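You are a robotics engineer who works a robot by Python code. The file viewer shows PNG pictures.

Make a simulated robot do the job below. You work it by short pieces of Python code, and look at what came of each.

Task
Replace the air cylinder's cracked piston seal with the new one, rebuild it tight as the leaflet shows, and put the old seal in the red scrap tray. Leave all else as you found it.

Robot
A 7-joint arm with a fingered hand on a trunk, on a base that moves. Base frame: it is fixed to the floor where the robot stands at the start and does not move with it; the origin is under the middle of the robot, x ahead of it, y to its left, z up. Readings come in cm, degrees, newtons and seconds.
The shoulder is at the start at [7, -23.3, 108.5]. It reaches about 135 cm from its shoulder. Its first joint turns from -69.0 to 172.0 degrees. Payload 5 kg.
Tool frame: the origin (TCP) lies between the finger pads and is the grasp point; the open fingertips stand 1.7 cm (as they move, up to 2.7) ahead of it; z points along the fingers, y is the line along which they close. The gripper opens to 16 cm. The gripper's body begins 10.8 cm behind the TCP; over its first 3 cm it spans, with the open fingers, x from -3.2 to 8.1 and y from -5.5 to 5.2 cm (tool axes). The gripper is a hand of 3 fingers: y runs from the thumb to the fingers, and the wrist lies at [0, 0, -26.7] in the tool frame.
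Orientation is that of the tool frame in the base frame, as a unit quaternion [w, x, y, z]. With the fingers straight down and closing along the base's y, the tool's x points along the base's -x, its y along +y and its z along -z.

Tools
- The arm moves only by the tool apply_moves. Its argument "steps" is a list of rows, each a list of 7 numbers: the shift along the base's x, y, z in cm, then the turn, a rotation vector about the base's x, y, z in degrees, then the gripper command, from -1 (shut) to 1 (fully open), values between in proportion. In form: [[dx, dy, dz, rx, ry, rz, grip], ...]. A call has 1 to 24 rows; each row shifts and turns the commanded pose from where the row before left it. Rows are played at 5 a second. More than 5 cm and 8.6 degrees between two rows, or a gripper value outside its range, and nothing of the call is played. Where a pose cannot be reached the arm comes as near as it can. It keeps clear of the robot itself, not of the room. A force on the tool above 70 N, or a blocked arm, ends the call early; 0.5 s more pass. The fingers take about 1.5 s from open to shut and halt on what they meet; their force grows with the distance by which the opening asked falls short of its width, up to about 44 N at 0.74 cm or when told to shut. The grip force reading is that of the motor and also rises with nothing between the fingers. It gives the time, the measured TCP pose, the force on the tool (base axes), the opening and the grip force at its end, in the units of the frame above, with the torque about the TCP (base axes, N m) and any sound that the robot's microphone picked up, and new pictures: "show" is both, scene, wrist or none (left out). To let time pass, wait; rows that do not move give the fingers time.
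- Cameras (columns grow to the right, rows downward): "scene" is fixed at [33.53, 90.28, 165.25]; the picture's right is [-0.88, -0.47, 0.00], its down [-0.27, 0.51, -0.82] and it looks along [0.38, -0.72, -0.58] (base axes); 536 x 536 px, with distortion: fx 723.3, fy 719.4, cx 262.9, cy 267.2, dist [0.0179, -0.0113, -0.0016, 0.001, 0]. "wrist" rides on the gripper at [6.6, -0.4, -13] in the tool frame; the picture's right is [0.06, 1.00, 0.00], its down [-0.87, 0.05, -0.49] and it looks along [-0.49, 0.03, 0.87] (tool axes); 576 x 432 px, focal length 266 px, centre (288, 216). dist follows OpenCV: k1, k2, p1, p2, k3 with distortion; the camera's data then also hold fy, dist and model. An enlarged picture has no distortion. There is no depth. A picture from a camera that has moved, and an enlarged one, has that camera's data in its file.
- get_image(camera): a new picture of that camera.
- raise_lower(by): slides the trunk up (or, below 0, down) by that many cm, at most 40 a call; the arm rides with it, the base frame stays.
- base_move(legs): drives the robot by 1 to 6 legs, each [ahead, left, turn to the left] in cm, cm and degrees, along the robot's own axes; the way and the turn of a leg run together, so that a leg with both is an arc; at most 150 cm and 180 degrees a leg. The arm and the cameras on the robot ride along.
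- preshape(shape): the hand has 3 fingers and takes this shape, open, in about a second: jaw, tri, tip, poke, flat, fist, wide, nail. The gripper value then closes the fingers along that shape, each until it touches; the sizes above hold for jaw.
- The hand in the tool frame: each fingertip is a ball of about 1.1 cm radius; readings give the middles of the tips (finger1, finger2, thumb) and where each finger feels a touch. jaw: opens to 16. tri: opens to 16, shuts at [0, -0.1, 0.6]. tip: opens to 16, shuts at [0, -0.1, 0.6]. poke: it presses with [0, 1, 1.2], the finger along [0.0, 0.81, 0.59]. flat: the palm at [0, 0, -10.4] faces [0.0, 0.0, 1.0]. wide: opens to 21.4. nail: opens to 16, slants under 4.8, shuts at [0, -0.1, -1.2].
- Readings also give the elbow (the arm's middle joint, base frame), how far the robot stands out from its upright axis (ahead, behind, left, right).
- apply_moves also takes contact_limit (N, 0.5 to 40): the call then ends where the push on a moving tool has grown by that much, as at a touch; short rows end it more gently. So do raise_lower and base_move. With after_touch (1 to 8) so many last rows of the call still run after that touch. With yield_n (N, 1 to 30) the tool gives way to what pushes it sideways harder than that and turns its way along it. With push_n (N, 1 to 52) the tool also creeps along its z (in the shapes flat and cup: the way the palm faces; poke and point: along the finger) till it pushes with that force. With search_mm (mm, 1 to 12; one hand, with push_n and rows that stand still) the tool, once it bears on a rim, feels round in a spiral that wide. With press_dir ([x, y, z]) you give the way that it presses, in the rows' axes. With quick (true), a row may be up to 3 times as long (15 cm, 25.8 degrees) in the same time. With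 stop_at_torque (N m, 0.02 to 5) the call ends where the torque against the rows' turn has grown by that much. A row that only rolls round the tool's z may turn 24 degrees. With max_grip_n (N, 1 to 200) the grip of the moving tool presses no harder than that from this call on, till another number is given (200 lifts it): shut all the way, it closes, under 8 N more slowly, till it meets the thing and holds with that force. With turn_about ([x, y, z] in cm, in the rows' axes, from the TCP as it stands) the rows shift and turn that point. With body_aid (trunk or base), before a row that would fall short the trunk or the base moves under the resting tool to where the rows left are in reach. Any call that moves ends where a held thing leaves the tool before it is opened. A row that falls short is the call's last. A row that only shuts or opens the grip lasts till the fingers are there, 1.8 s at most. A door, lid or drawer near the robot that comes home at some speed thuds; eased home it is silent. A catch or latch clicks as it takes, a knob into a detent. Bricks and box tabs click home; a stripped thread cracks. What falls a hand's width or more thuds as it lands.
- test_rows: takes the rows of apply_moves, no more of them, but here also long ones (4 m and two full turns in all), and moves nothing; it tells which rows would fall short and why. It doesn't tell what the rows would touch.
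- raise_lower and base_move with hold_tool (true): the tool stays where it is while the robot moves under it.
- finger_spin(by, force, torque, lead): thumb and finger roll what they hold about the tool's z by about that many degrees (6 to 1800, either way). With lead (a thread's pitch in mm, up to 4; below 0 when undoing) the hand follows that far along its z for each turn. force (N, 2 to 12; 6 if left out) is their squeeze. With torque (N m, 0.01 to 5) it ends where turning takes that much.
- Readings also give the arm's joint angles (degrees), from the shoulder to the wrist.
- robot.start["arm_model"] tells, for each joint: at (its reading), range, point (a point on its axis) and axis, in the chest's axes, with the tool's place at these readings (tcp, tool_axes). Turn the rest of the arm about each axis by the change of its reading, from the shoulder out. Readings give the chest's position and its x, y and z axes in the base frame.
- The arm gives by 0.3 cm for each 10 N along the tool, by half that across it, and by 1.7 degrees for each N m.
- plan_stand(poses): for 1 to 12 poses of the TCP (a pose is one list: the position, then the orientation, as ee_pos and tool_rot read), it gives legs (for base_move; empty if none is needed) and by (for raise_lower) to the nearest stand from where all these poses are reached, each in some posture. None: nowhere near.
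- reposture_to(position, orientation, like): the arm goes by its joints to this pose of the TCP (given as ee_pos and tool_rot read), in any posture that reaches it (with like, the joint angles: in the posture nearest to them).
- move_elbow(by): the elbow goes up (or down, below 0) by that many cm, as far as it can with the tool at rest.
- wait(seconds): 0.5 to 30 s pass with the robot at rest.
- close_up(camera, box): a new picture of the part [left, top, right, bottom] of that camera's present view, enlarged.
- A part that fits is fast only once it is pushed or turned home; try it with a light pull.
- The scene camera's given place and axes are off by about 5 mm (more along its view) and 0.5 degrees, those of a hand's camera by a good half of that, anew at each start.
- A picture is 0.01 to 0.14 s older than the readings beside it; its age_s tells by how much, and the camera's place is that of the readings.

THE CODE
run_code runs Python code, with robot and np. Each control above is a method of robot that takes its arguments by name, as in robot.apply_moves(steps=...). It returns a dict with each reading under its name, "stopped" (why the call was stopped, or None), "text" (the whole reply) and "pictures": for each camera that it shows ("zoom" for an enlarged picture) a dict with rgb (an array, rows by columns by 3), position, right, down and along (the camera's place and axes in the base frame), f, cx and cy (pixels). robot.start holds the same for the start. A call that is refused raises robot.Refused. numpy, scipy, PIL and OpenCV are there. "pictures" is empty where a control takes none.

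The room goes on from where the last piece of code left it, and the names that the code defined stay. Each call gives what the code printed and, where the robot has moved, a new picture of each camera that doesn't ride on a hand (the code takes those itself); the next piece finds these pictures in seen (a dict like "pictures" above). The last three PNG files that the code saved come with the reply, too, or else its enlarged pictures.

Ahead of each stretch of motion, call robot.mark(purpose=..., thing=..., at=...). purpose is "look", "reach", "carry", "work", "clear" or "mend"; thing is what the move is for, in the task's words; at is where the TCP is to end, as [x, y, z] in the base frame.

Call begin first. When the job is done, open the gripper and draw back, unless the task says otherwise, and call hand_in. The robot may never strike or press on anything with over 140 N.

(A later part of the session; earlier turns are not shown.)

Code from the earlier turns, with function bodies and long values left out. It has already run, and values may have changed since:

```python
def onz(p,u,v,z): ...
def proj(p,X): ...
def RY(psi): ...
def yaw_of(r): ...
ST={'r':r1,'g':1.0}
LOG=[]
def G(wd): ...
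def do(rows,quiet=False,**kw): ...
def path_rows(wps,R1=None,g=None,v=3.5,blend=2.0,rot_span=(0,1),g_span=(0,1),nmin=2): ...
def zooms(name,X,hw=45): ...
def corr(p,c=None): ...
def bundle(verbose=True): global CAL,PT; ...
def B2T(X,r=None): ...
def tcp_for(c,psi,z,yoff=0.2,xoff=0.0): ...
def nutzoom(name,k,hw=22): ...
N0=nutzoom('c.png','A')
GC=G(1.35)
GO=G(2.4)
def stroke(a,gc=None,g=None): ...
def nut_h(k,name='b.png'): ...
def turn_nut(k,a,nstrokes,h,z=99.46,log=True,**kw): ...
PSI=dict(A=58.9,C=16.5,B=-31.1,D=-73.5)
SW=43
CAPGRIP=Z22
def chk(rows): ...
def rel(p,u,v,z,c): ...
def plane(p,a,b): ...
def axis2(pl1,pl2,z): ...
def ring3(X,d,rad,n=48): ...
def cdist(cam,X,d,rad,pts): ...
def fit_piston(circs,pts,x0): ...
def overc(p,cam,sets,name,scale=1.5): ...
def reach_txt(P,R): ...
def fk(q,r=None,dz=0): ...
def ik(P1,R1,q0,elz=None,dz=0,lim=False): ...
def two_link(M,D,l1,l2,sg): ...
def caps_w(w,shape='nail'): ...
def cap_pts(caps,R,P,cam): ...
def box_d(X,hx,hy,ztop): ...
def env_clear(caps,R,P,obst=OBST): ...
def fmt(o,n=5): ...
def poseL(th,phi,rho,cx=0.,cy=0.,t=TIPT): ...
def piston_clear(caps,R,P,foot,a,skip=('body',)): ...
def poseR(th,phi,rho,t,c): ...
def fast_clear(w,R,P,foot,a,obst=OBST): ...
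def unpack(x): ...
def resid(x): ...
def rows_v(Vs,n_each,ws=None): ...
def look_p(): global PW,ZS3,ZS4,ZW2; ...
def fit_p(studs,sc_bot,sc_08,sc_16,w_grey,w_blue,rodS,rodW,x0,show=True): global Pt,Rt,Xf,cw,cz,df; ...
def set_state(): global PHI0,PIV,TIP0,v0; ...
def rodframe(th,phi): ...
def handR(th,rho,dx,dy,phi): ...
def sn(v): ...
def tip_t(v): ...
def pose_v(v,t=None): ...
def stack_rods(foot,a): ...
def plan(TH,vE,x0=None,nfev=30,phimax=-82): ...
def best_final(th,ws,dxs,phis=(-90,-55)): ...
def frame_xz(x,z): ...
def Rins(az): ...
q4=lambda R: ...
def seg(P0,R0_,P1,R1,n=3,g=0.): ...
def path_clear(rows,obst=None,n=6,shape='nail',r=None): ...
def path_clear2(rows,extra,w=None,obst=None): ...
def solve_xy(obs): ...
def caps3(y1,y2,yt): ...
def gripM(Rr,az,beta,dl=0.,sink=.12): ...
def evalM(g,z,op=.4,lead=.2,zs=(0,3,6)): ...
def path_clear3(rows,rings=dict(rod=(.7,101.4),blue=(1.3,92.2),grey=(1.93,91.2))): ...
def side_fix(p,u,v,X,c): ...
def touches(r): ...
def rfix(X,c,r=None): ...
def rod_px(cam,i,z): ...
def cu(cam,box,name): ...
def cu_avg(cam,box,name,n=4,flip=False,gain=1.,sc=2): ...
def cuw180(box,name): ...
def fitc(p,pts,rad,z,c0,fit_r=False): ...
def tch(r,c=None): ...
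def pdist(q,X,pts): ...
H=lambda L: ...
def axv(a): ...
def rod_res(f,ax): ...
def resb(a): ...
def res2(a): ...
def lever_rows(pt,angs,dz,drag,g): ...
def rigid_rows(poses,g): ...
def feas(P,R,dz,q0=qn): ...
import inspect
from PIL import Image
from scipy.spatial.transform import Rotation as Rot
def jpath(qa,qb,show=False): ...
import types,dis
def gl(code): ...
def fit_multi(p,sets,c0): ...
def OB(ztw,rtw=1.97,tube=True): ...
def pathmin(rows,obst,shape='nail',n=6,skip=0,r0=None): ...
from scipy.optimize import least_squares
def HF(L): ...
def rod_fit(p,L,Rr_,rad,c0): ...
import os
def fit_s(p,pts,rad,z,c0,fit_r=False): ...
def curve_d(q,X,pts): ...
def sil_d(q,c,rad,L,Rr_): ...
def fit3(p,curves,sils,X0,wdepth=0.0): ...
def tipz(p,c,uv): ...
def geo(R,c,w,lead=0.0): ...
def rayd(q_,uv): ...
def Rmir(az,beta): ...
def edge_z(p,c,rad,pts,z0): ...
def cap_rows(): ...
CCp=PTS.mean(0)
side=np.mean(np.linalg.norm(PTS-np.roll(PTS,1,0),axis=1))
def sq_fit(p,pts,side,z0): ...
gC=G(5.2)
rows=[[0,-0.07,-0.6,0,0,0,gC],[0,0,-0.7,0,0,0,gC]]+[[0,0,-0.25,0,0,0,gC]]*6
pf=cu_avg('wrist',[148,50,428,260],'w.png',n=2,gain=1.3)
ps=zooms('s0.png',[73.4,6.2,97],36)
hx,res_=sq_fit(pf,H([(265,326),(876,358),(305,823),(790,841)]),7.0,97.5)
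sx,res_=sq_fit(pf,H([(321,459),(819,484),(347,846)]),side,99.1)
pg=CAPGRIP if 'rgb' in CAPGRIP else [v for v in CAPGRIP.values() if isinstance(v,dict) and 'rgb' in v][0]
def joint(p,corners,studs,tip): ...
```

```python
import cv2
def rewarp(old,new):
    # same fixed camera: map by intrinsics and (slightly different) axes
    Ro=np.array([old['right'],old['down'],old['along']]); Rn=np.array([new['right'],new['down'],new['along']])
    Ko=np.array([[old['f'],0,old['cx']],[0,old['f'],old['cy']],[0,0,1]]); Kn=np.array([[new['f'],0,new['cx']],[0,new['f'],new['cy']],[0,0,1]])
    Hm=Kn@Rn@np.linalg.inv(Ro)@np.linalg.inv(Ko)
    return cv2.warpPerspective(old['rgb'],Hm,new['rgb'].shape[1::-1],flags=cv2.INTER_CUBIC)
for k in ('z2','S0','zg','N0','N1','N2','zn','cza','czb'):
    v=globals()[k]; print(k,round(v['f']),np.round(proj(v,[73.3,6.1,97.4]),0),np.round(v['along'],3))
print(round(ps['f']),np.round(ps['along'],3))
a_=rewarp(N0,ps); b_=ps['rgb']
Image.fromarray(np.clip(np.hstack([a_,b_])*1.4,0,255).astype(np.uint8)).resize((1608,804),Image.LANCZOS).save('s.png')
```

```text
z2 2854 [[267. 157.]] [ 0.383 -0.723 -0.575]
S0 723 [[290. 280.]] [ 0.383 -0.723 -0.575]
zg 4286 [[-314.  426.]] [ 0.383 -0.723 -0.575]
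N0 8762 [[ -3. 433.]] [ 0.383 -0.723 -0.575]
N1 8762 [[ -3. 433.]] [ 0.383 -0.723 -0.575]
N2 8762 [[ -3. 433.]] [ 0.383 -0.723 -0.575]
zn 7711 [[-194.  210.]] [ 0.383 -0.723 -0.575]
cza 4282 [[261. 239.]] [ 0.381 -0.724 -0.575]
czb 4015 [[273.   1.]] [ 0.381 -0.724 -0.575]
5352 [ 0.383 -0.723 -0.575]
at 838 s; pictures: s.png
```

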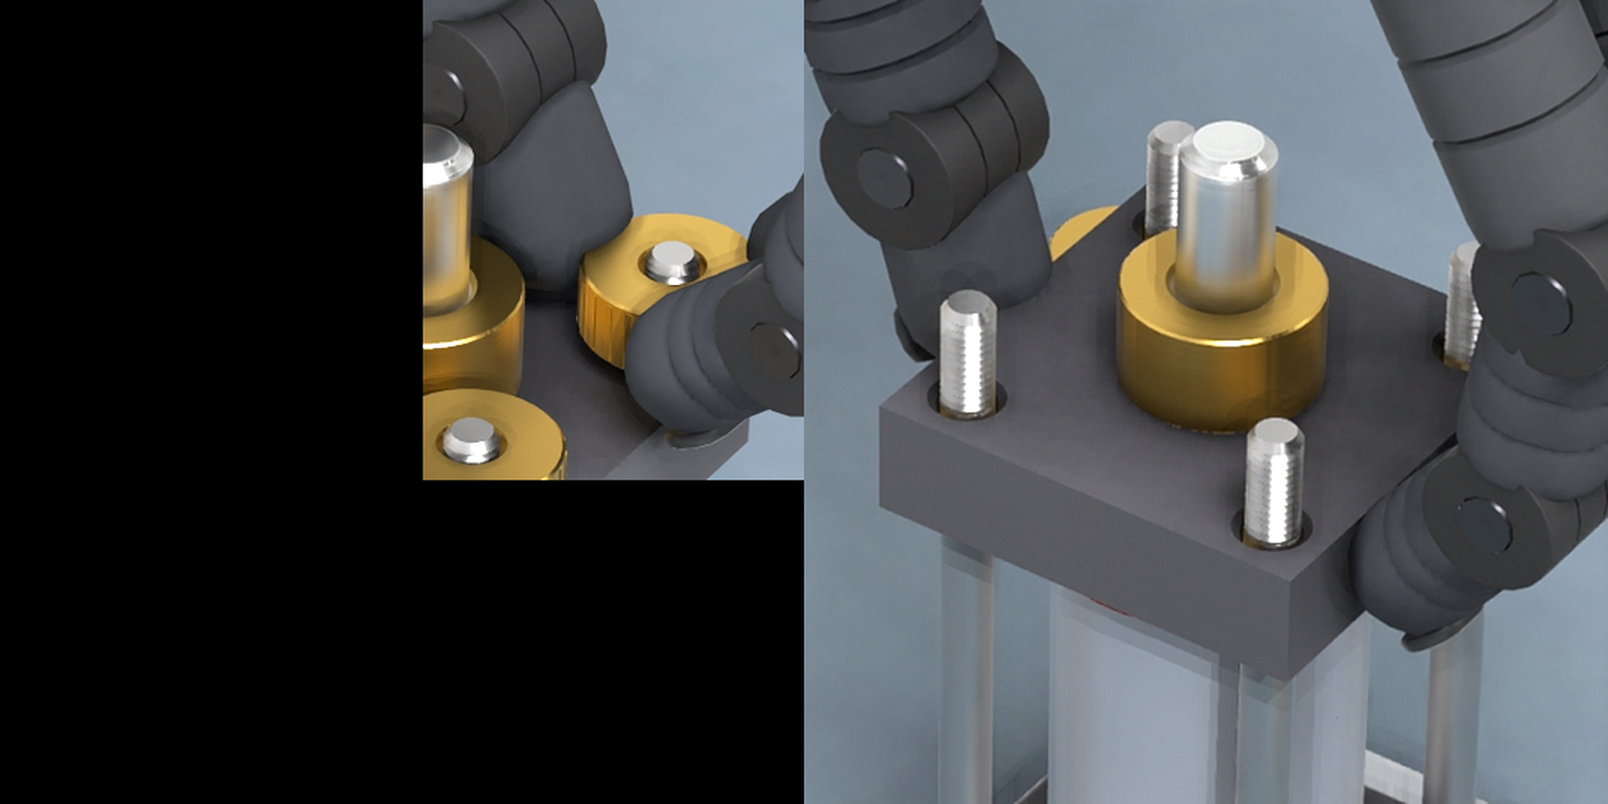

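```python
a_=robot.close_up(camera='scene',box=[130,230,240,340])['pictures']['zoom']['rgb']
b_=robot.close_up(camera='scene',box=[30,290,150,410])['pictures']['zoom']['rgb']
Image.fromarray(np.hstack([a_,b_])).resize((1608,804),Image.LANCZOS).save('s.png')
print(PSI,SW,GC*8+8,GO*8+8,PT)
for e_ in LOG:
    if 144<e_['time']<230: print(e_['time'],e_['ee_pos'],e_['gripper_width'],e_['finger_force'],e_['torque'],e_['stopped'] and e_['stopped'][:60],e_.get('heard'))
```

```text
{'A': 58.9, 'C': 16.5, 'B': -31.1, 'D': -73.5} 43 1.3499999999999996 2.4000000000000004 {'A': array([70.39697775,  3.90540728, 99.04062926]), 'B': array([71.10969653,  9.10063111, 99.01317666]), 'C': array([76.27401115,  8.40776895, 98.97576153]), 'D': array([75.5684721 ,  3.21309294, 98.95801112]), 'nA': array([ 72.27773054, -12.5420052 ,  86.35721412]), 'nA2': array([ 75.86707549, -14.07957798,  86.41202391]), 'rod': array([ 73.32560565,   6.10957216, 101.36641765]), 's1': array([68.61101381,  1.27719086, 85.75625751]), 's2': array([76.57360055,  0.29599276, 85.37007178]), 's3': array([77.92936689, 11.25527754, 85.86484716]), 's4': array([70.00899819, 12.24354319, 85.75553068])}
144.8 [76.13, 8.39, 101.73] 2.81 0.2 [-0.01, -0.01, 0.02] None None
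146.2 [76.49, 8.16, 99.51] 2.36 0.1 [0.0, 0.03, 0.05] None None
147.3 [76.47, 8.15, 99.48] 1.88 9.5 [-0.03, -0.01, 0.02] None None
148.5 [76.56, 8.21, 99.52] 1.64 13.9 [0.04, -0.01, -0.04] None None
153.8 [76.39, 8.06, 99.38] 1.95 14.4 [0.01, -0.03, -0.06] None None
159.1 [76.44, 8.15, 99.72] 1.79 14.2 [0.02, -0.03, -0.05] None None
164.4 [76.35, 8.02, 99.41] 1.92 13.9 [0.04, -0.03, -0.04] None None
170.5 [76.36, 8.25, 99.48] 1.72 13.5 [-0.03, -0.04, -0.09] None None
175.7 [76.53, 8.32, 99.38] 1.76 13.9 [-0.01, -0.02, -0.03] None None
181.0 [76.34, 8.1, 99.36] 1.85 13.5 [-0.02, -0.02, -0.1] None None
187.1 [76.39, 8.1, 99.38] 1.88 13.7 [0.0, 0.04, -0.07] None None
192.5 [76.39, 8.16, 99.6] 1.71 14.2 [-0.02, -0.06, -0.16] None None
198.4 [76.27, 8.1, 99.58] 1.72 14.6 [-0.05, 0.03, -0.02] None None
203.7 [76.53, 8.24, 99.39] 1.71 14.1 [0.01, 0.01, -0.15] None None
206.2 [76.46, 8.27, 99.59] 1.77 4.9 [0.02, -0.04, -0.04] None None
207.2 [76.35, 8.21, 99.76] 1.75 5.6 [0.02, 0.05, -0.03] None None
210.8 [76.26, 8.24, 99.62] 1.98 13.7 [0.0, 0.01, -0.12] None None
213.2 [76.4, 8.07, 99.59] 1.64 4.9 [0.0, 0.0, -0.11] None None
213.9 [76.45, 8.16, 99.72] 1.6 4.4 [0.02, 0.0, 0.0] None None
216.0 [76.31, 8.09, 99.55] 1.82 13.8 [0.02, -0.01, 0.0] None None
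217.0 [76.3, 8.12, 99.56] 1.78 14.4 [0.04, -0.03, 0.0] None None
217.7 [76.29, 8.11, 99.57] 1.73 6.2 [0.02, 0.0, -0.01] None None
218.5 [76.38, 8.14, 100.33] 1.66 4.7 [0.0, 0.0, 0.01] None None
222.5 [84.42, 19.0, 87.48] 1.65 4.6 [0.01, 0.0, 0.0] None None
223.9 [84.54, 18.93, 86.82] 1.73 5.1 [-0.02, 0.01, 0.0] stopped in row 5: the force on the tool changed by as much a None
225.2 [84.53, 18.94, 86.84] 2.62 0.0 [-0.03, -0.06, -0.01] None None
229.4 [71.1, 8.9, 101.74] 2.7 0.1 [0.0, 0.02, -0.01] None None
at 838 s; pictures: s.png
```

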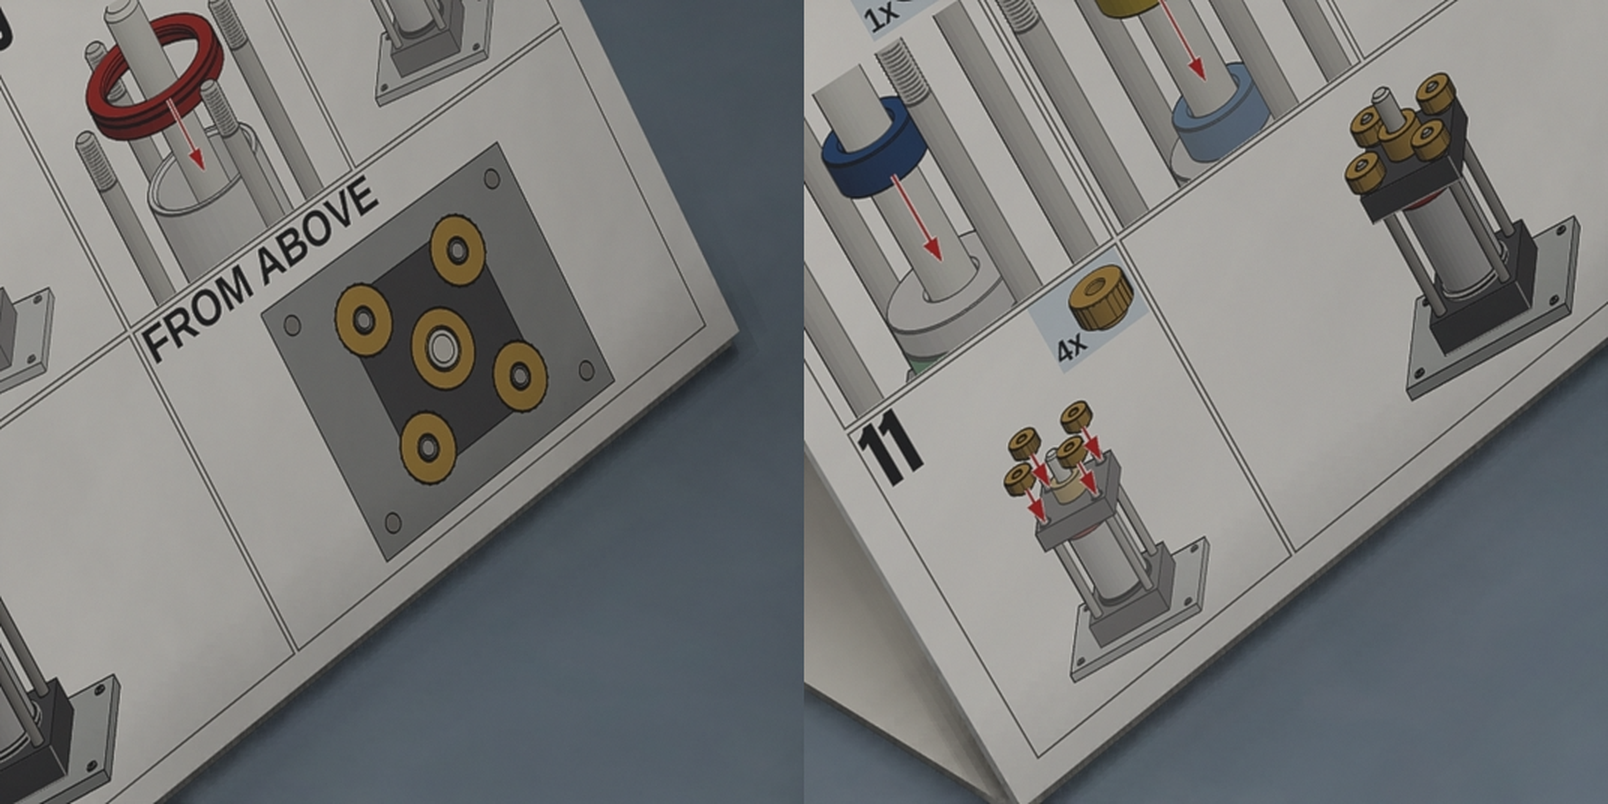

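```python
NP={'A':np.array([75.15,-12.65]),'D':np.array([82.65,-9.8]),'C':np.array([84.3,19.0]),'B':np.array([67.0,21.1])}
robot.mark(purpose="clear",thing="cap",at=[73.0,2.0,101.5])
r=do([[0,0,0.05,0,0,0,G(7.3)],[0,0,0.05,0,0,0,G(8.2)],[0,0,0.4,0,0,0,G(8.3)]],max_grip_n=200,quiet=True)
P_=np.array(ST['r']['ee_pos']); k='A'; psi0=PSI[k]+SW/2-1
Pn=tcp_for(NP[k],psi0,86.9,yoff=0.15); Pho=Pn+[0,0,1.9]
robot.mark(purpose="reach",thing="nut",at=[round(x,1) for x in Pn])
rows=path_rows([P_+[0,-0.5,3.6],np.array([73.3,-4.0,101.0]),Pho+[0,0.4,3.5],Pho],R1=RY(psi0),g=G(3.2),v=2.5,blend=2.0,g_span=(0.45,0.85))
ob={'boss':((73.34,6.16),1.45,99.0),'rod':((73.34,6.16),0.7,101.4),'nutD':((82.6,-9.75),1.3,86.43)}
print(len(rows),pathmin(rows,ob,shape='tip')); assert chk(rows); r=do(rows)
pa=cu_avg('wrist',[228,120,348,210],'w.png',n=2); pa['r']=ST['r']
```

```text
15 A=1.24@1(f1d) B=1.49@0(f2d) table=2.01@14(f1n) D=2.06@2(td) C=2.45@0(td) boss=2.81@1(f2d)
time=843.4 ee_pos=[75.27, -12.5, 88.86] force=[0.0, 0.6, -0.5] torque=[0.03, 0.04, 0.03] gripper_width=3.15 finger_force=0.1 fingertips=[[1.49, 2.59, 0.54], [-1.47, 2.62, 0.57], [-0.07, -2.71, 0.54]] yaw=79.6 tilt= [0.0, 0.2] q= [116.0, 76.0, -130.0, 111.0, -74.0, 0.0, -40.0] STOP= None {"joints allow a turn about the tool's z of": [210.0, -130.0]}
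at 843 s; pictures: scene, w.png
```

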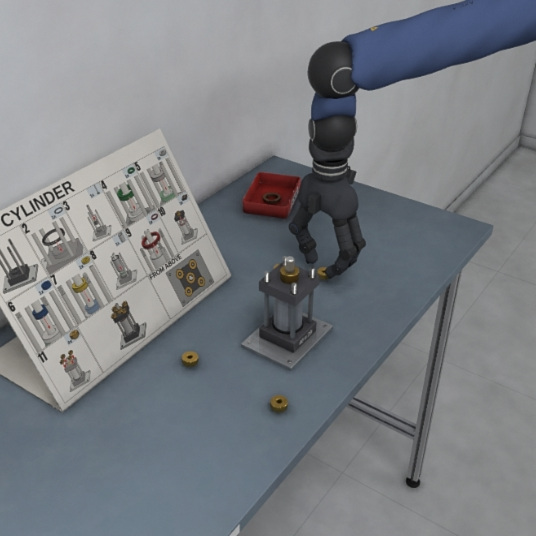

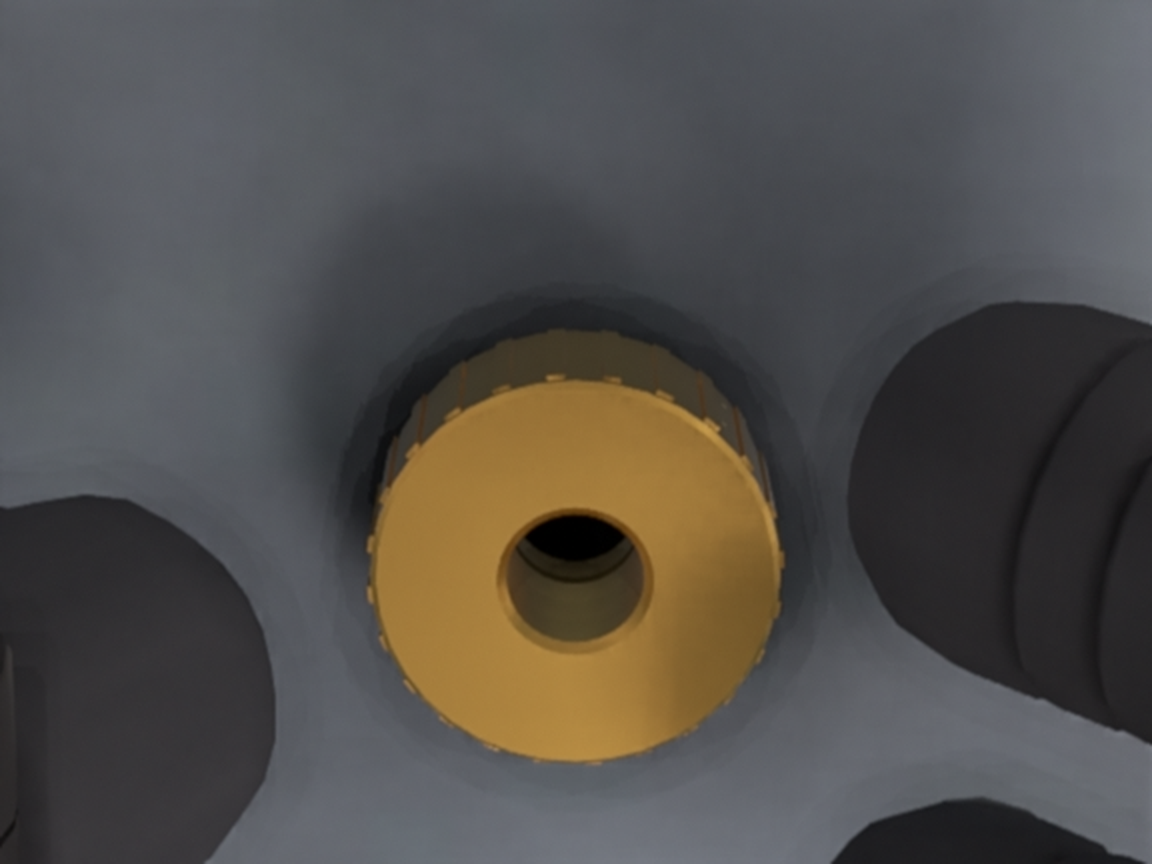

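```python
def pick_nut(k,uv,zt=86.42):
    q_=corr(pa); X=onz(q_,*H([uv])[0],zt); ct_=B2T(X); print('nut',np.round(X,2),'tool',np.round(ct_,2))
    w=ST['r']['tool_rot']; R_=Rot.from_quat([w[1],w[2],w[3],w[0]])
    d=R_.apply([ct_[0]+0.02,ct_[1]-0.17,0]); d[2]=86.93-ST['r']['ee_pos'][2]; assert np.linalg.norm(d[:2])<0.8
    robot.mark(purpose="reach",thing="nut",at=[round(x,1) for x in np.array(ST['r']['ee_pos'])+d])
    g0=ST['g']
    r=do([[d[0]*0.7,d[1]*0.7,d[2]*0.4,0,0,0,g0],[d[0]*0.3,d[1]*0.3,d[2]*0.35,0,0,0,G(2.8)],[0,0,d[2]*0.17,0,0,0,G(2.6)],[0,0,d[2]*0.08,0,0,0,G(2.6)]],contact_limit=2.5)
    r=do([[0,0,0,0,0,0,gN]],max_grip_n=7.0)
    robot.mark(purpose="carry",thing="nut",at=[round(PT[k][0],1),round(PT[k][1],1),99.8])
    r=do([[0,0,0.3,0,0,0,gN],[0,0,0.7,0,0,0,gN]])
gN=G(1.1)
pick_nut('A',(576,580))
pa=cu_avg('wrist',[228,140,348,230],'w.png',n=2); pa['r']=ST['r']
ps=zooms('s.png',[75.1,-12.6,87],28)
```

```text
nut [ 75.34 -12.47  86.42] tool [-0.03 -0.06  2.44]
time=844.9 ee_pos=[75.42, -12.56, 86.86] force=[1.5, -0.1, 0.1] torque=[-0.03, -0.01, -0.03] gripper_width=2.5 finger_force=0.1 fingertips=[[1.54, 2.33, 0.7], [-1.51, 2.31, 0.67], [-0.01, -2.52, 0.48]] yaw=79.6 tilt= [0.1, 0.2] q= [113.0, 76.0, -128.0, 110.0, -73.0, -1.0, -40.0] STOP= None {"joints allow a turn about the tool's z of": [210.0, -130.0]}
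time=845.7 ee_pos=[75.44, -12.57, 86.84] force=[0.5, 0.2, -0.2] torque=[0.04, 0.01, -0.02] gripper_width=1.89 finger_force=7.2 fingertips=[[1.46, 1.76, 0.63], [-1.5, 1.71, 0.61], [0.0, -2.11, 0.48]] yaw=79.6 tilt= [0.1, 0.2] q= [113.0, 76.0, -128.0, 110.0, -73.0, -1.0, -40.0] STOP= None {'mean force': [0.18, 0.23, -0.07], 'touch': [[0.98, 1.08, 0.59], [-0.83, 1.14, 0.51], [0.18, -1.13, 0.38]], "joints allow a turn about the tool's z of": [210.0, -130.0]}
time=846.5 ee_pos=[75.55, -12.7, 87.96] force=[-0.7, -0.7, -1.1] torque=[-0.03, 0.0, 0.0] gripper_width=1.9 finger_force=7.5 fingertips=[[1.46, 1.76, 0.63], [-1.5, 1.71, 0.61], [0.08, -2.02, 0.39]] yaw=79.6 tilt= [0.1, 0.2] q= [113.0, 77.0, -128.0, 110.0, -74.0, -0.0, -40.0] STOP= None {'touch': [[1.01, 1.08, 0.56], [-0.84, 1.21, 0.54], [0.31, -1.15, 0.41]], "joints allow a turn about the tool's z of": [210.0, -130.0]}
at 847 s; pictures: scene, w.png, s.png
```

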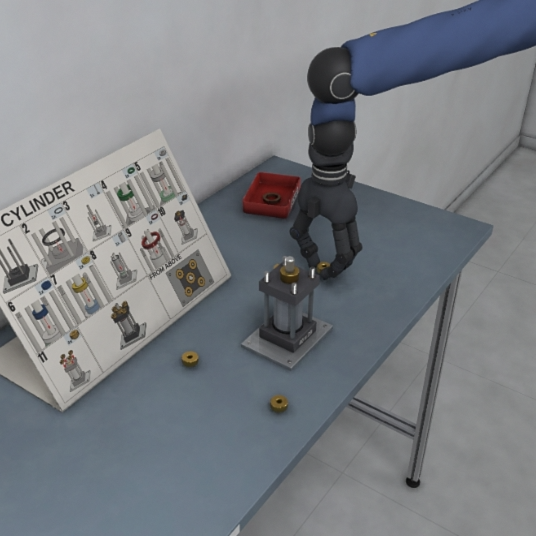

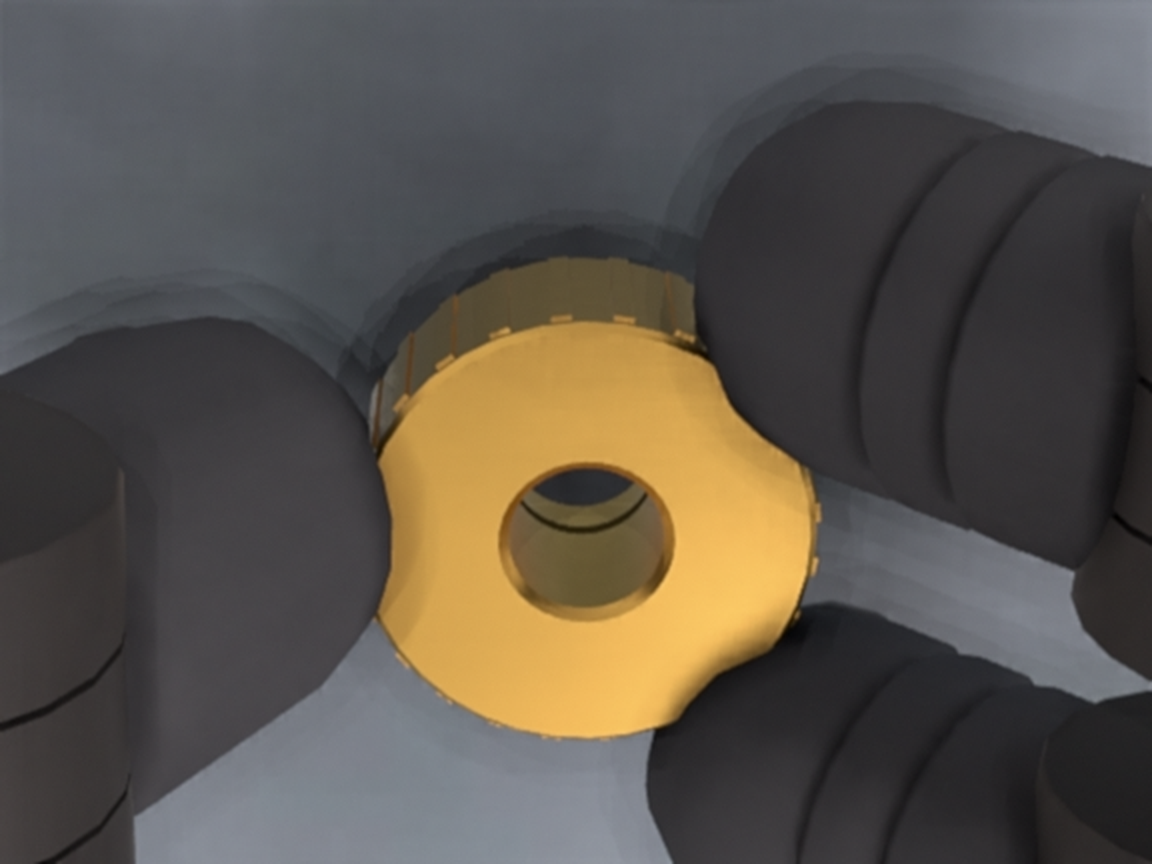

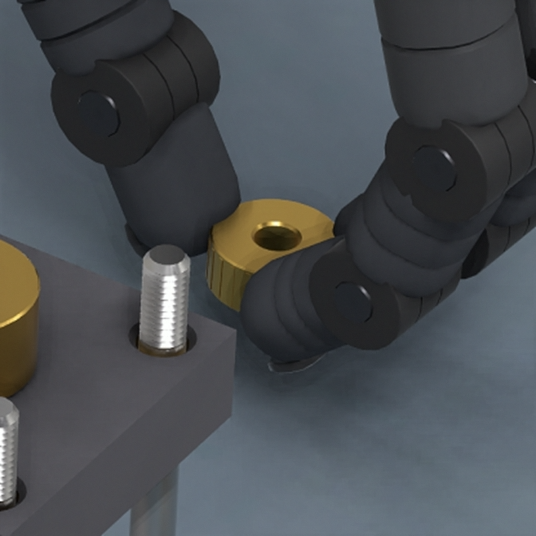

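```python
def nut_tool(uv,ztool=0.42):
    q_=corr(pa); z=ST['r']['ee_pos'][2]-ztool; return B2T(onz(q_,*H([uv])[0],z))
nt=nut_tool((587,541)); print(np.round(nt,2))
Pov=tcp_for(PT['A'][:2],psi0,101.65,yoff=nt[1],xoff=nt[0])
P_=np.array(ST['r']['ee_pos'])
rows=path_rows([P_+[-0.3,1.0,6.0],np.array([72.0,-3.5,102.6]),Pov+[0,-0.3,0.9],Pov],R1=RY(psi0),g=gN,v=2.3,blend=2.0)
ob={'boss':((73.34,6.16),1.45,99.0),'rod':((73.34,6.16),0.7,101.4),'cap':((73.34,6.16),4.95,97.45)}
print(len(rows),pathmin([[*x[:6],G(1.8)] for x in rows],ob,shape='tip')); assert chk(rows); r=do(rows)
pa=cu_avg('wrist',[148,90,428,300],'w.png',n=2,gain=1.2); pa['r']=ST['r']
ps=zooms('s.png',[70.4,3.9,99.5],25)
```

```text
[-0.01  0.22  0.42]
15 rod=0.95@14(td) boss=1.26@14(tn) table=1.60@0(f1n) A=1.72@14(f2n) D=2.14@14(td) cap=2.44@14(f2n)
time=849.9 ee_pos=[70.58, 3.9, 101.56] force=[0.5, -0.3, -0.7] torque=[0.0, -0.03, -0.02] gripper_width=1.9 finger_force=7.3 fingertips=[[1.46, 1.76, 0.63], [-1.5, 1.71, 0.61], [0.08, -2.02, 0.39]] yaw=79.5 tilt= [-0.3, 0.0] q= [125.0, 66.0, -126.0, 128.0, -80.0, 9.0, -14.0] STOP= None {'touch': [[1.0, 1.09, 0.56], [-0.87, 1.17, 0.52], [0.21, -1.2, 0.36]], "joints allow a turn about the tool's z of": [180.0, -150.0]}
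at 850 s; pictures: scene, w.png, s.png
```

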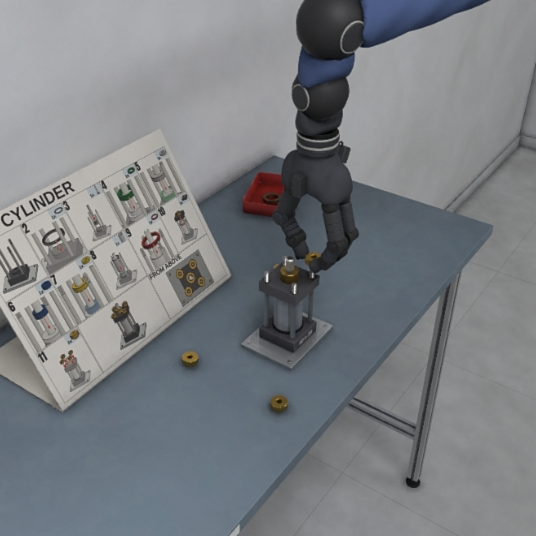

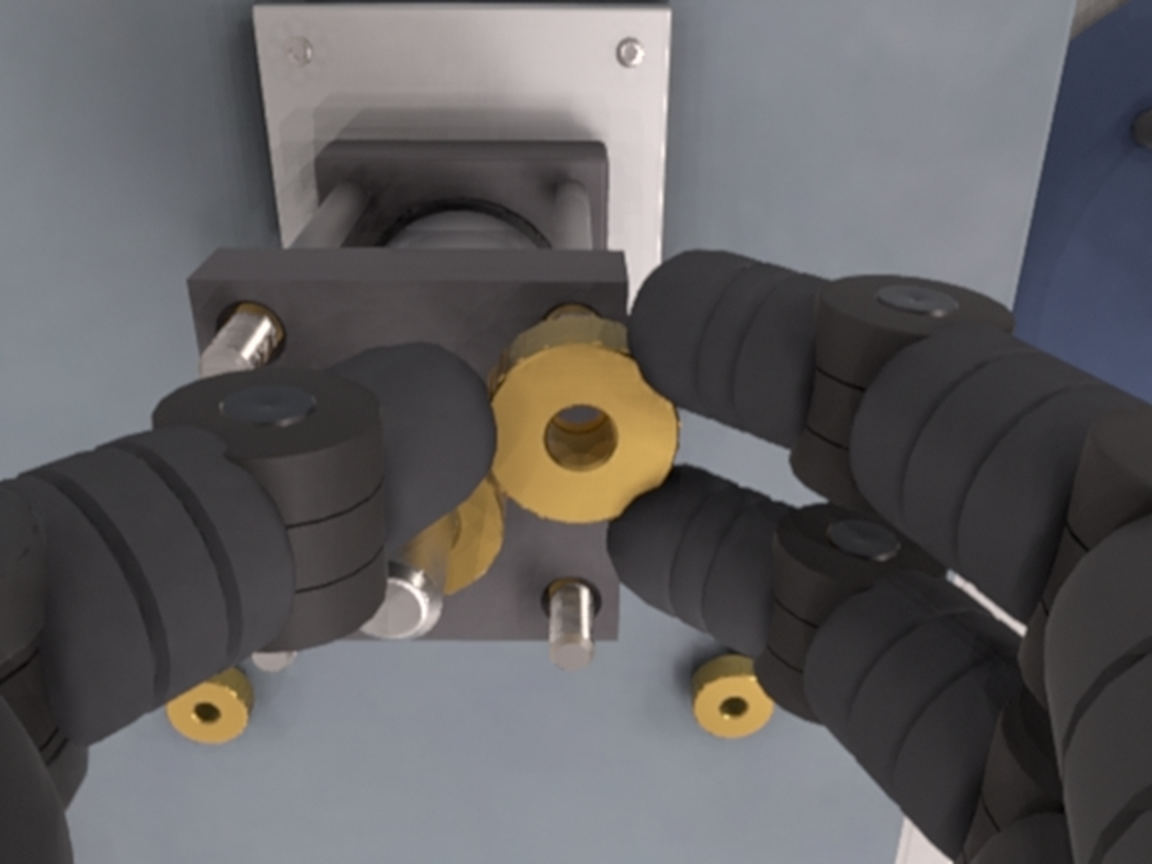

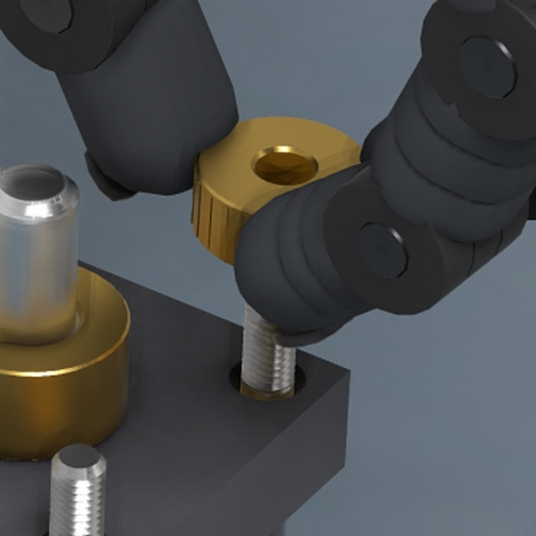

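```python
def cap_fit(p,corners,holes,z0=97.4):
    q=corr(p); items=[]
    for uvs,sd in ((corners,7.0),(holes,side)):
        for uv in H(uvs) if len(uvs) else []:
            X=onz(q,*uv,z0)[:2]-CCp; k=np.round((np.arctan2(X[1],X[0])-np.radians(37.5))/(np.pi/2)); items.append((uv,sd,k))
    def W(x,sd,k): a=np.radians(45+x[3])+k*np.pi/2; return [x[0]+sd/2**.5*np.cos(a),x[1]+sd/2**.5*np.sin(a),x[2]]
    o=least_squares(lambda x:np.concatenate([np.array(proj(q,W(x,sd,k)))[0]-np.array(uv) for uv,sd,k in items]),[*CCp,z0,-7.5])
    x=o.x; st={n:np.array(W(x,side,k)[:2]) for n,k in zip('CBAD',range(4))}
    return x,st,np.round(o.fun,1)
x,st,res_=cap_fit(pa,[(189,280),(629,281),(619,640)],[(248,334),(571,600)]); print(np.round(x,2),res_,np.round(st['A'],2))
zt=ST['r']['ee_pos'][2]-0.42; Xn=onz(corr(pa),*H([(581,438)])[0],zt); print('nut',np.round(Xn,2),'needed',np.round(st['A']-Xn[:2],2),'top over cap',round(zt-x[2],2))
hs=onz(ps,268,380,97.4); ns=onz(ps,285,165,97.4+zt-x[2]); print('scene needed',np.round((hs-ns)[:2],2))
```

```text
[73.48  6.05 97.38 -7.62] [-1.2  0.1 -0.  -0.  -0.5 -0.4  1.4 -0.2  0.4  0.4] [70.54  3.81]
nut [ 70.49   3.9  101.14] needed [ 0.05 -0.09] top over cap 3.76
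scene needed [0.   0.24]
at 850 s; pictures: none, as the robot has not moved
```

```python
robot.mark(purpose="carry",thing="nut",at=[70.65,3.9,99.7])
rows=[[0.07,-0.01,-0.3,0,0,0,gN]]+[[0,0,-0.22,0,0,0,gN]]*3+[[0,0,-0.3,0,0,0,gN]]*2+[[0,0,-0.15,0,0,0,gN]]*4
r=do(rows,contact_limit=3.0)
pa=cu_avg('wrist',[228,140,348,230],'w.png',n=2); pa['r']=ST['r']
ps=zooms('s.png',[70.4,3.9,99.0],22)
```

```text
time=852.4 ee_pos=[70.62, 3.86, 99.59] force=[2.6, -0.2, -1.1] torque=[0.0, 0.01, 0.03] gripper_width=1.79 finger_force=5.9 fingertips=[[1.52, 1.68, 0.64], [-1.5, 1.71, 0.61], [-0.01, -2.14, 0.42]] yaw=79.5 tilt= [-0.1, 0.2] q= [123.0, 66.0, -126.0, 128.0, -79.0, 7.0, -14.0] STOP= stopped in row 10: the force on the tool changed by as much as was asked; the commanded pose now lies on the row's line, as far along as the tool got {'touch': [[0.89, 1.0, 0.59], [-0.83, 1.14, 0.61], [0.11, -1.07, 0.37]], "joints allow a turn about the tool's z of": [180.0, -150.0], 'stopped in row 10': "the force on the tool changed by as much as was asked; the commanded pose now lies on the row's line, as far along as the tool got"}
at 852 s; pictures: scene, w.png, s.png
```

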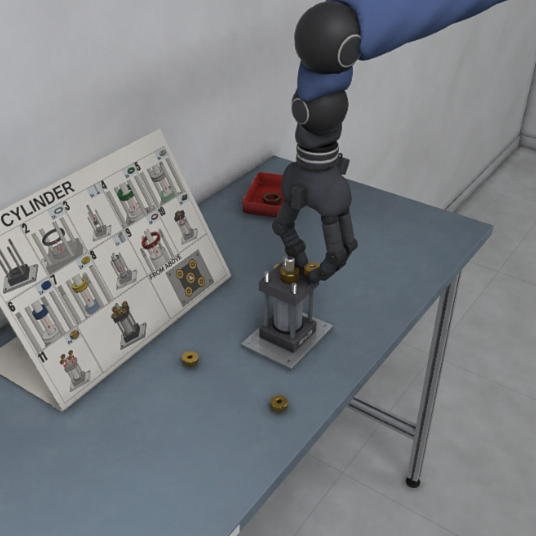

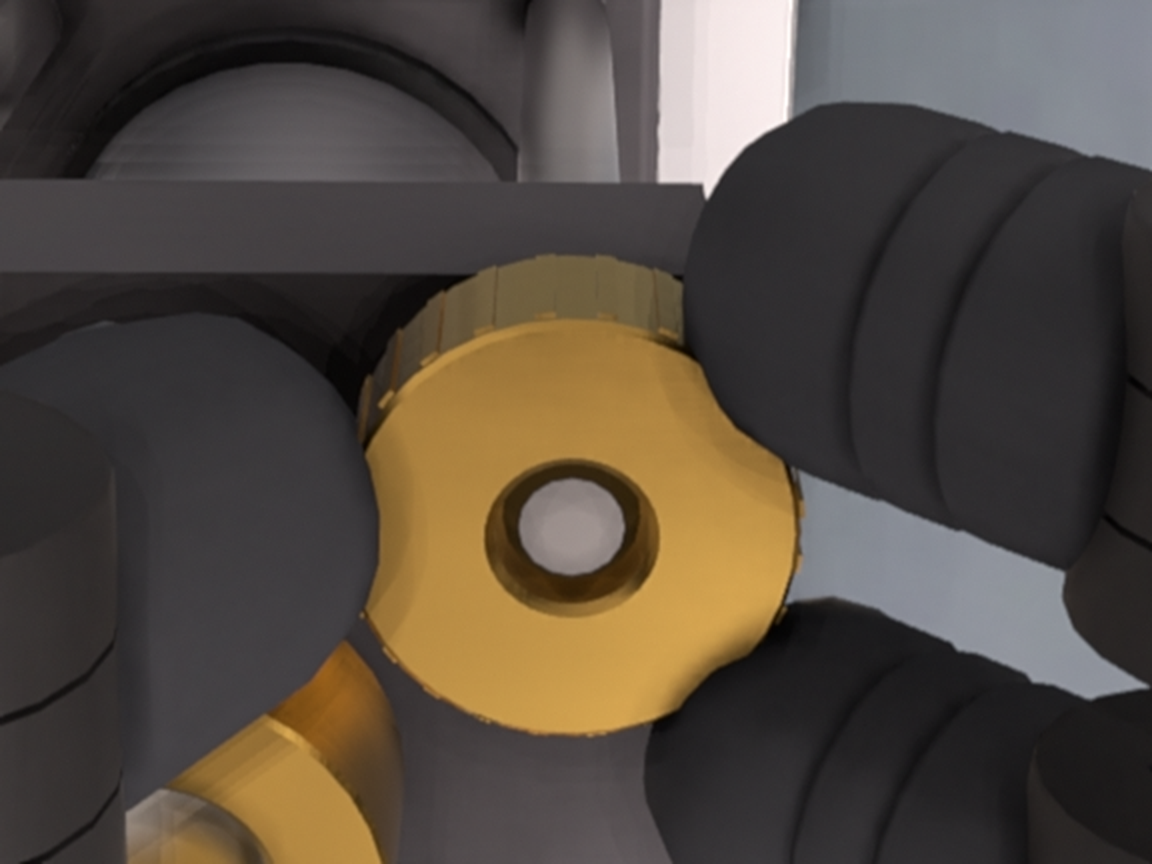

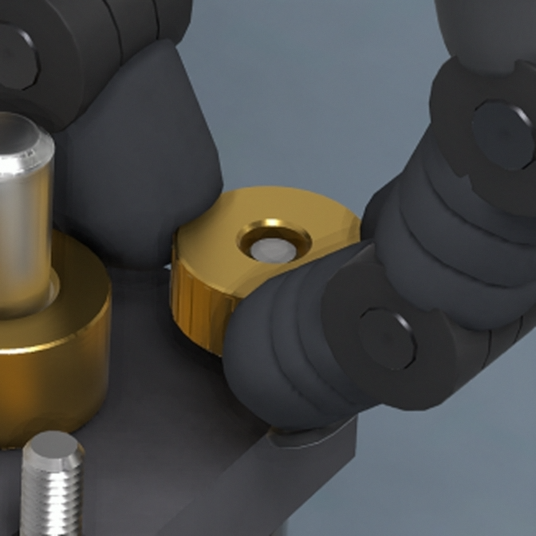

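```python
for row in stroke(-43): print(np.round(row[:6],2),round(row[6]*8+8,2))
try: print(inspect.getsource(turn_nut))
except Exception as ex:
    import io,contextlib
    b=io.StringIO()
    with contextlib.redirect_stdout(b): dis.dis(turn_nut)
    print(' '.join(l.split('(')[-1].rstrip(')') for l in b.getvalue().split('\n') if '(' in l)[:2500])
```

```text
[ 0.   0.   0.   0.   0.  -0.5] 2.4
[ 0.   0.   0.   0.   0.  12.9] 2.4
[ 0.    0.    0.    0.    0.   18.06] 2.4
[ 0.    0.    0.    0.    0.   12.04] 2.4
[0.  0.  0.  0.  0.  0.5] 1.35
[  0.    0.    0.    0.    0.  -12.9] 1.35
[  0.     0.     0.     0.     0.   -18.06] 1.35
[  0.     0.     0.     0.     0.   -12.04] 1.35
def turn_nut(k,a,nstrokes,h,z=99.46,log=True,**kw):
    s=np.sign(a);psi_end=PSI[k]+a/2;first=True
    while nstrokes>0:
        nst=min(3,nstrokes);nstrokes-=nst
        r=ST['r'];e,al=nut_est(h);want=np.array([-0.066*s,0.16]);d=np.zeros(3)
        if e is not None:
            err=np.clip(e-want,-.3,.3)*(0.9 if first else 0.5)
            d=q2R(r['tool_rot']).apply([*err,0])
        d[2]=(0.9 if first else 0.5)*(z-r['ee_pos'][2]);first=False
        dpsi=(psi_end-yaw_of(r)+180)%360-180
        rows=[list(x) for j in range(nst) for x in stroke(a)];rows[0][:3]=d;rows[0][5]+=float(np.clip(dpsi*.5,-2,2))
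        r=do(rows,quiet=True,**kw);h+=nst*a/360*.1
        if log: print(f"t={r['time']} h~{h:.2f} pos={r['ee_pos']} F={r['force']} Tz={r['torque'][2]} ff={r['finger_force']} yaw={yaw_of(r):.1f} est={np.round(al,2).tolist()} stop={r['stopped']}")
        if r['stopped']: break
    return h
at 852 s; pictures: none, as the robot has not moved
```

```python
for e_ in LOG:
    if e_['time']<60 or 229<e_['time']<245 or 305<e_['time']<322: 
        extra=[l for l in e_['text'].split('\n') if not any(l.startswith(s) for s in ('time','ee_pos','tool_rot','force','torque','gripper','finger_force','shape','fingertips','touch','joint','elbow','trunk','robot x','stands','chest','mean force'))]
        print(e_['time'],e_['ee_pos'][2],'w',e_['gripper_width'],'ff',e_['finger_force'],'T',e_['torque'][2],'yaw %.0f'%yaw_of(e_),extra)
```

```text
6.5 104.15 w 3.88 ff 0.0 T 0.0 yaw 38 []
9.5 101.52 w 5.2 ff 0.4 T 0.0 yaw 56 []
11.1 99.46 w 3.74 ff 0.0 T 0.02 yaw 56 []
19.5 99.41 w 1.55 ff 9.6 T 0.0 yaw 35 []
20.5 99.42 w 1.53 ff 10.2 T -0.04 yaw 79 []
30.2 99.5 w 1.35 ff 10.5 T 0.01 yaw 80 []
40.0 99.48 w 1.73 ff 9.6 T 0.0 yaw 80 []
45.3 99.43 w 1.5 ff 10.3 T -0.06 yaw 80 []
50.6 99.64 w 2.02 ff 13.7 T -0.04 yaw 80 []
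51.3 99.59 w 1.78 ff 13.5 T -0.03 yaw 80 []
56.6 99.8 w 1.68 ff 14.2 T 0.01 yaw 80 []
229.4 101.74 w 2.7 ff 0.1 T -0.01 yaw -50 []
230.7 99.54 w 2.51 ff 0.0 T -0.02 yaw -53 []
232.0 99.59 w 1.74 ff 14.2 T 0.02 yaw -52 []
233.2 99.7 w 1.59 ff 13.7 T -0.05 yaw -10 []
238.3 99.38 w 1.73 ff 13.8 T -0.09 yaw -9 []
243.7 99.53 w 1.81 ff 14.0 T -0.06 yaw -10 []
305.1 101.95 w 2.48 ff 0.0 T 0.04 yaw -92 []
306.6 99.35 w 2.33 ff 0.0 T -0.02 yaw -95 []
307.7 99.33 w 1.88 ff 9.9 T 0.02 yaw -95 []
309.1 99.36 w 1.63 ff 14.2 T -0.05 yaw -52 []
315.1 99.36 w 1.95 ff 14.0 T -0.04 yaw -52 []
320.4 99.43 w 1.91 ff 13.8 T -0.02 yaw -52 []
at 852 s; pictures: none, as the robot has not moved
```

```python
def start_turn(k,dxy=(0,0)):
    robot.mark(purpose="work",thing="nut",at=[round(PT[k][0],1),round(PT[k][1],1),99.4])
    a=(PSI[k]-SW/2)-yaw_of(ST['r']); a=(a+180)%360-180
    return do([[dxy[0],dxy[1],-0.03,0,0,a*0.3,gN],[0,0,0,0,0,a*0.42,gN],[0,0,0,0,0,a*0.28,gN]],max_grip_n=13)
h0=nut_h('A','/tmp/b.png'); print('h before',h0)
r=start_turn('A',(0.07,0))
h=turn_nut('A',-SW,9,99.22,z=99.42)
print('h after 10 strokes',nut_h('A','s.png'))
pa=cu_avg('wrist',[228,140,348,230],'w.png',n=2)
```

```text
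h before 99.20400000000049
time=853.4 ee_pos=[70.65, 3.76, 99.75] force=[-0.2, -3.3, -1.4] torque=[-0.04, 0.0, 0.03] gripper_width=1.59 finger_force=13.2 fingertips=[[1.52, 1.68, 0.64], [-1.51, 1.6, 0.61], [0.03, -2.02, 0.42]] yaw=37.1 tilt= [-0.2, 0.3] q= [122.0, 67.0, -124.0, 127.0, -80.0, 7.0, 28.0] STOP= None {'touch': [[1.0, 1.18, 0.61], [-0.92, 0.95, 0.56], [0.26, -1.07, 0.39]], "joints allow a turn about the tool's z of": [140.0, -200.0]}
t=858.7 h~99.18 pos=[70.71, 3.83, 99.47] F=[-0.5, -4.9, 0.2] Tz=0.03 ff=12.8 yaw=36.9 est=[[0.05, 0.03], [0.14, 0.22]] stop=None
t=864.0 h~99.15 pos=[70.73, 3.85, 99.47] F=[0.0, -2.9, -0.1] Tz=0.03 ff=13.0 yaw=37.3 est=[[0.13, 0.16], [0.04, 0.21]] stop=None
t=869.3 h~99.11 pos=[70.69, 3.85, 99.48] F=[0.1, -3.5, -0.5] Tz=0.03 ff=12.6 yaw=37.4 est=[[0.09, 0.05], [-0.01, 0.31]] stop=None
h after 10 strokes nan
at 869 s; pictures: scene, x.png, s.png, w.png
```

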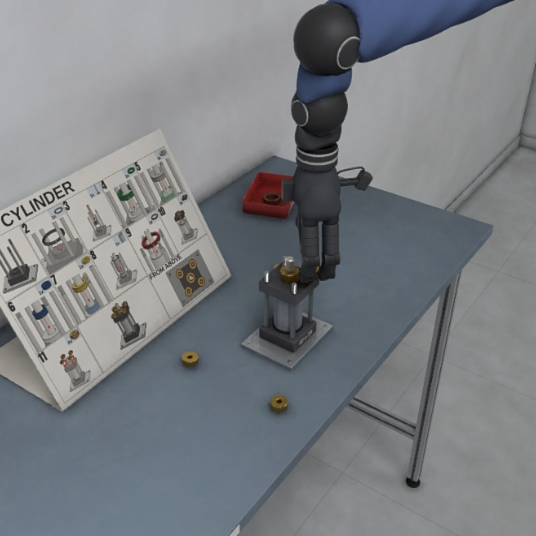

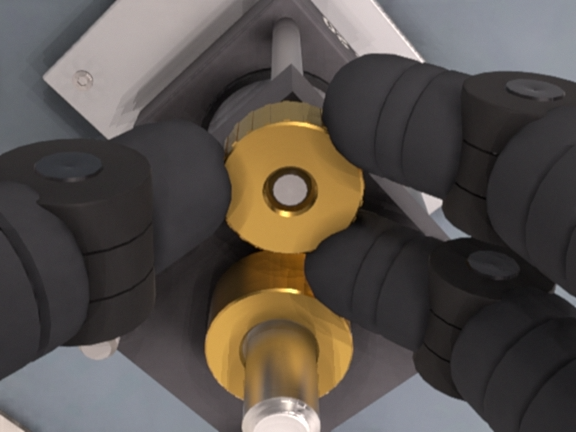

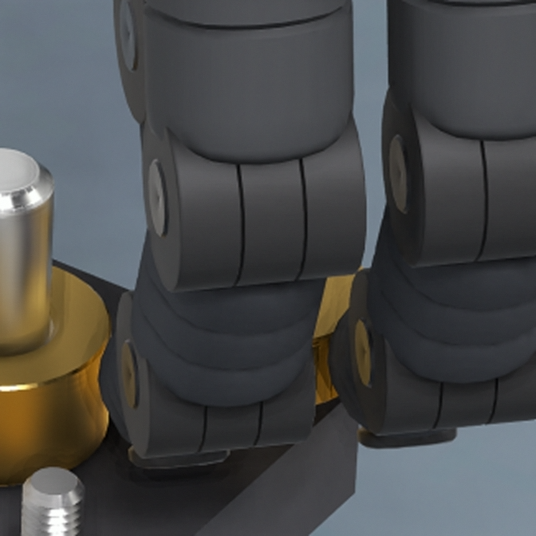

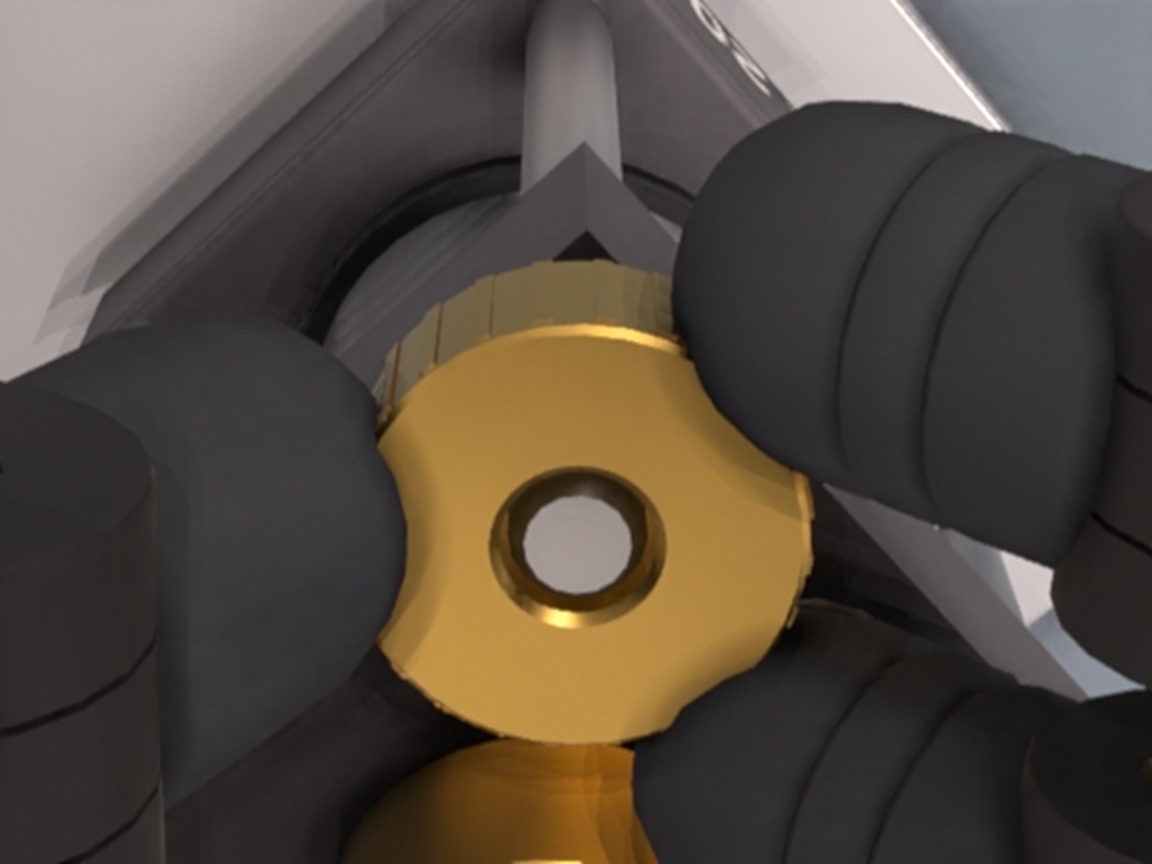

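```python
pa=cu_avg('wrist',[228,120,348,210],'w.png',n=2); pa['r']=ST['r']
p=nutzoom('b.png','A',hw=30)
```

```text
at 869 s; pictures: w.png, b.png
```

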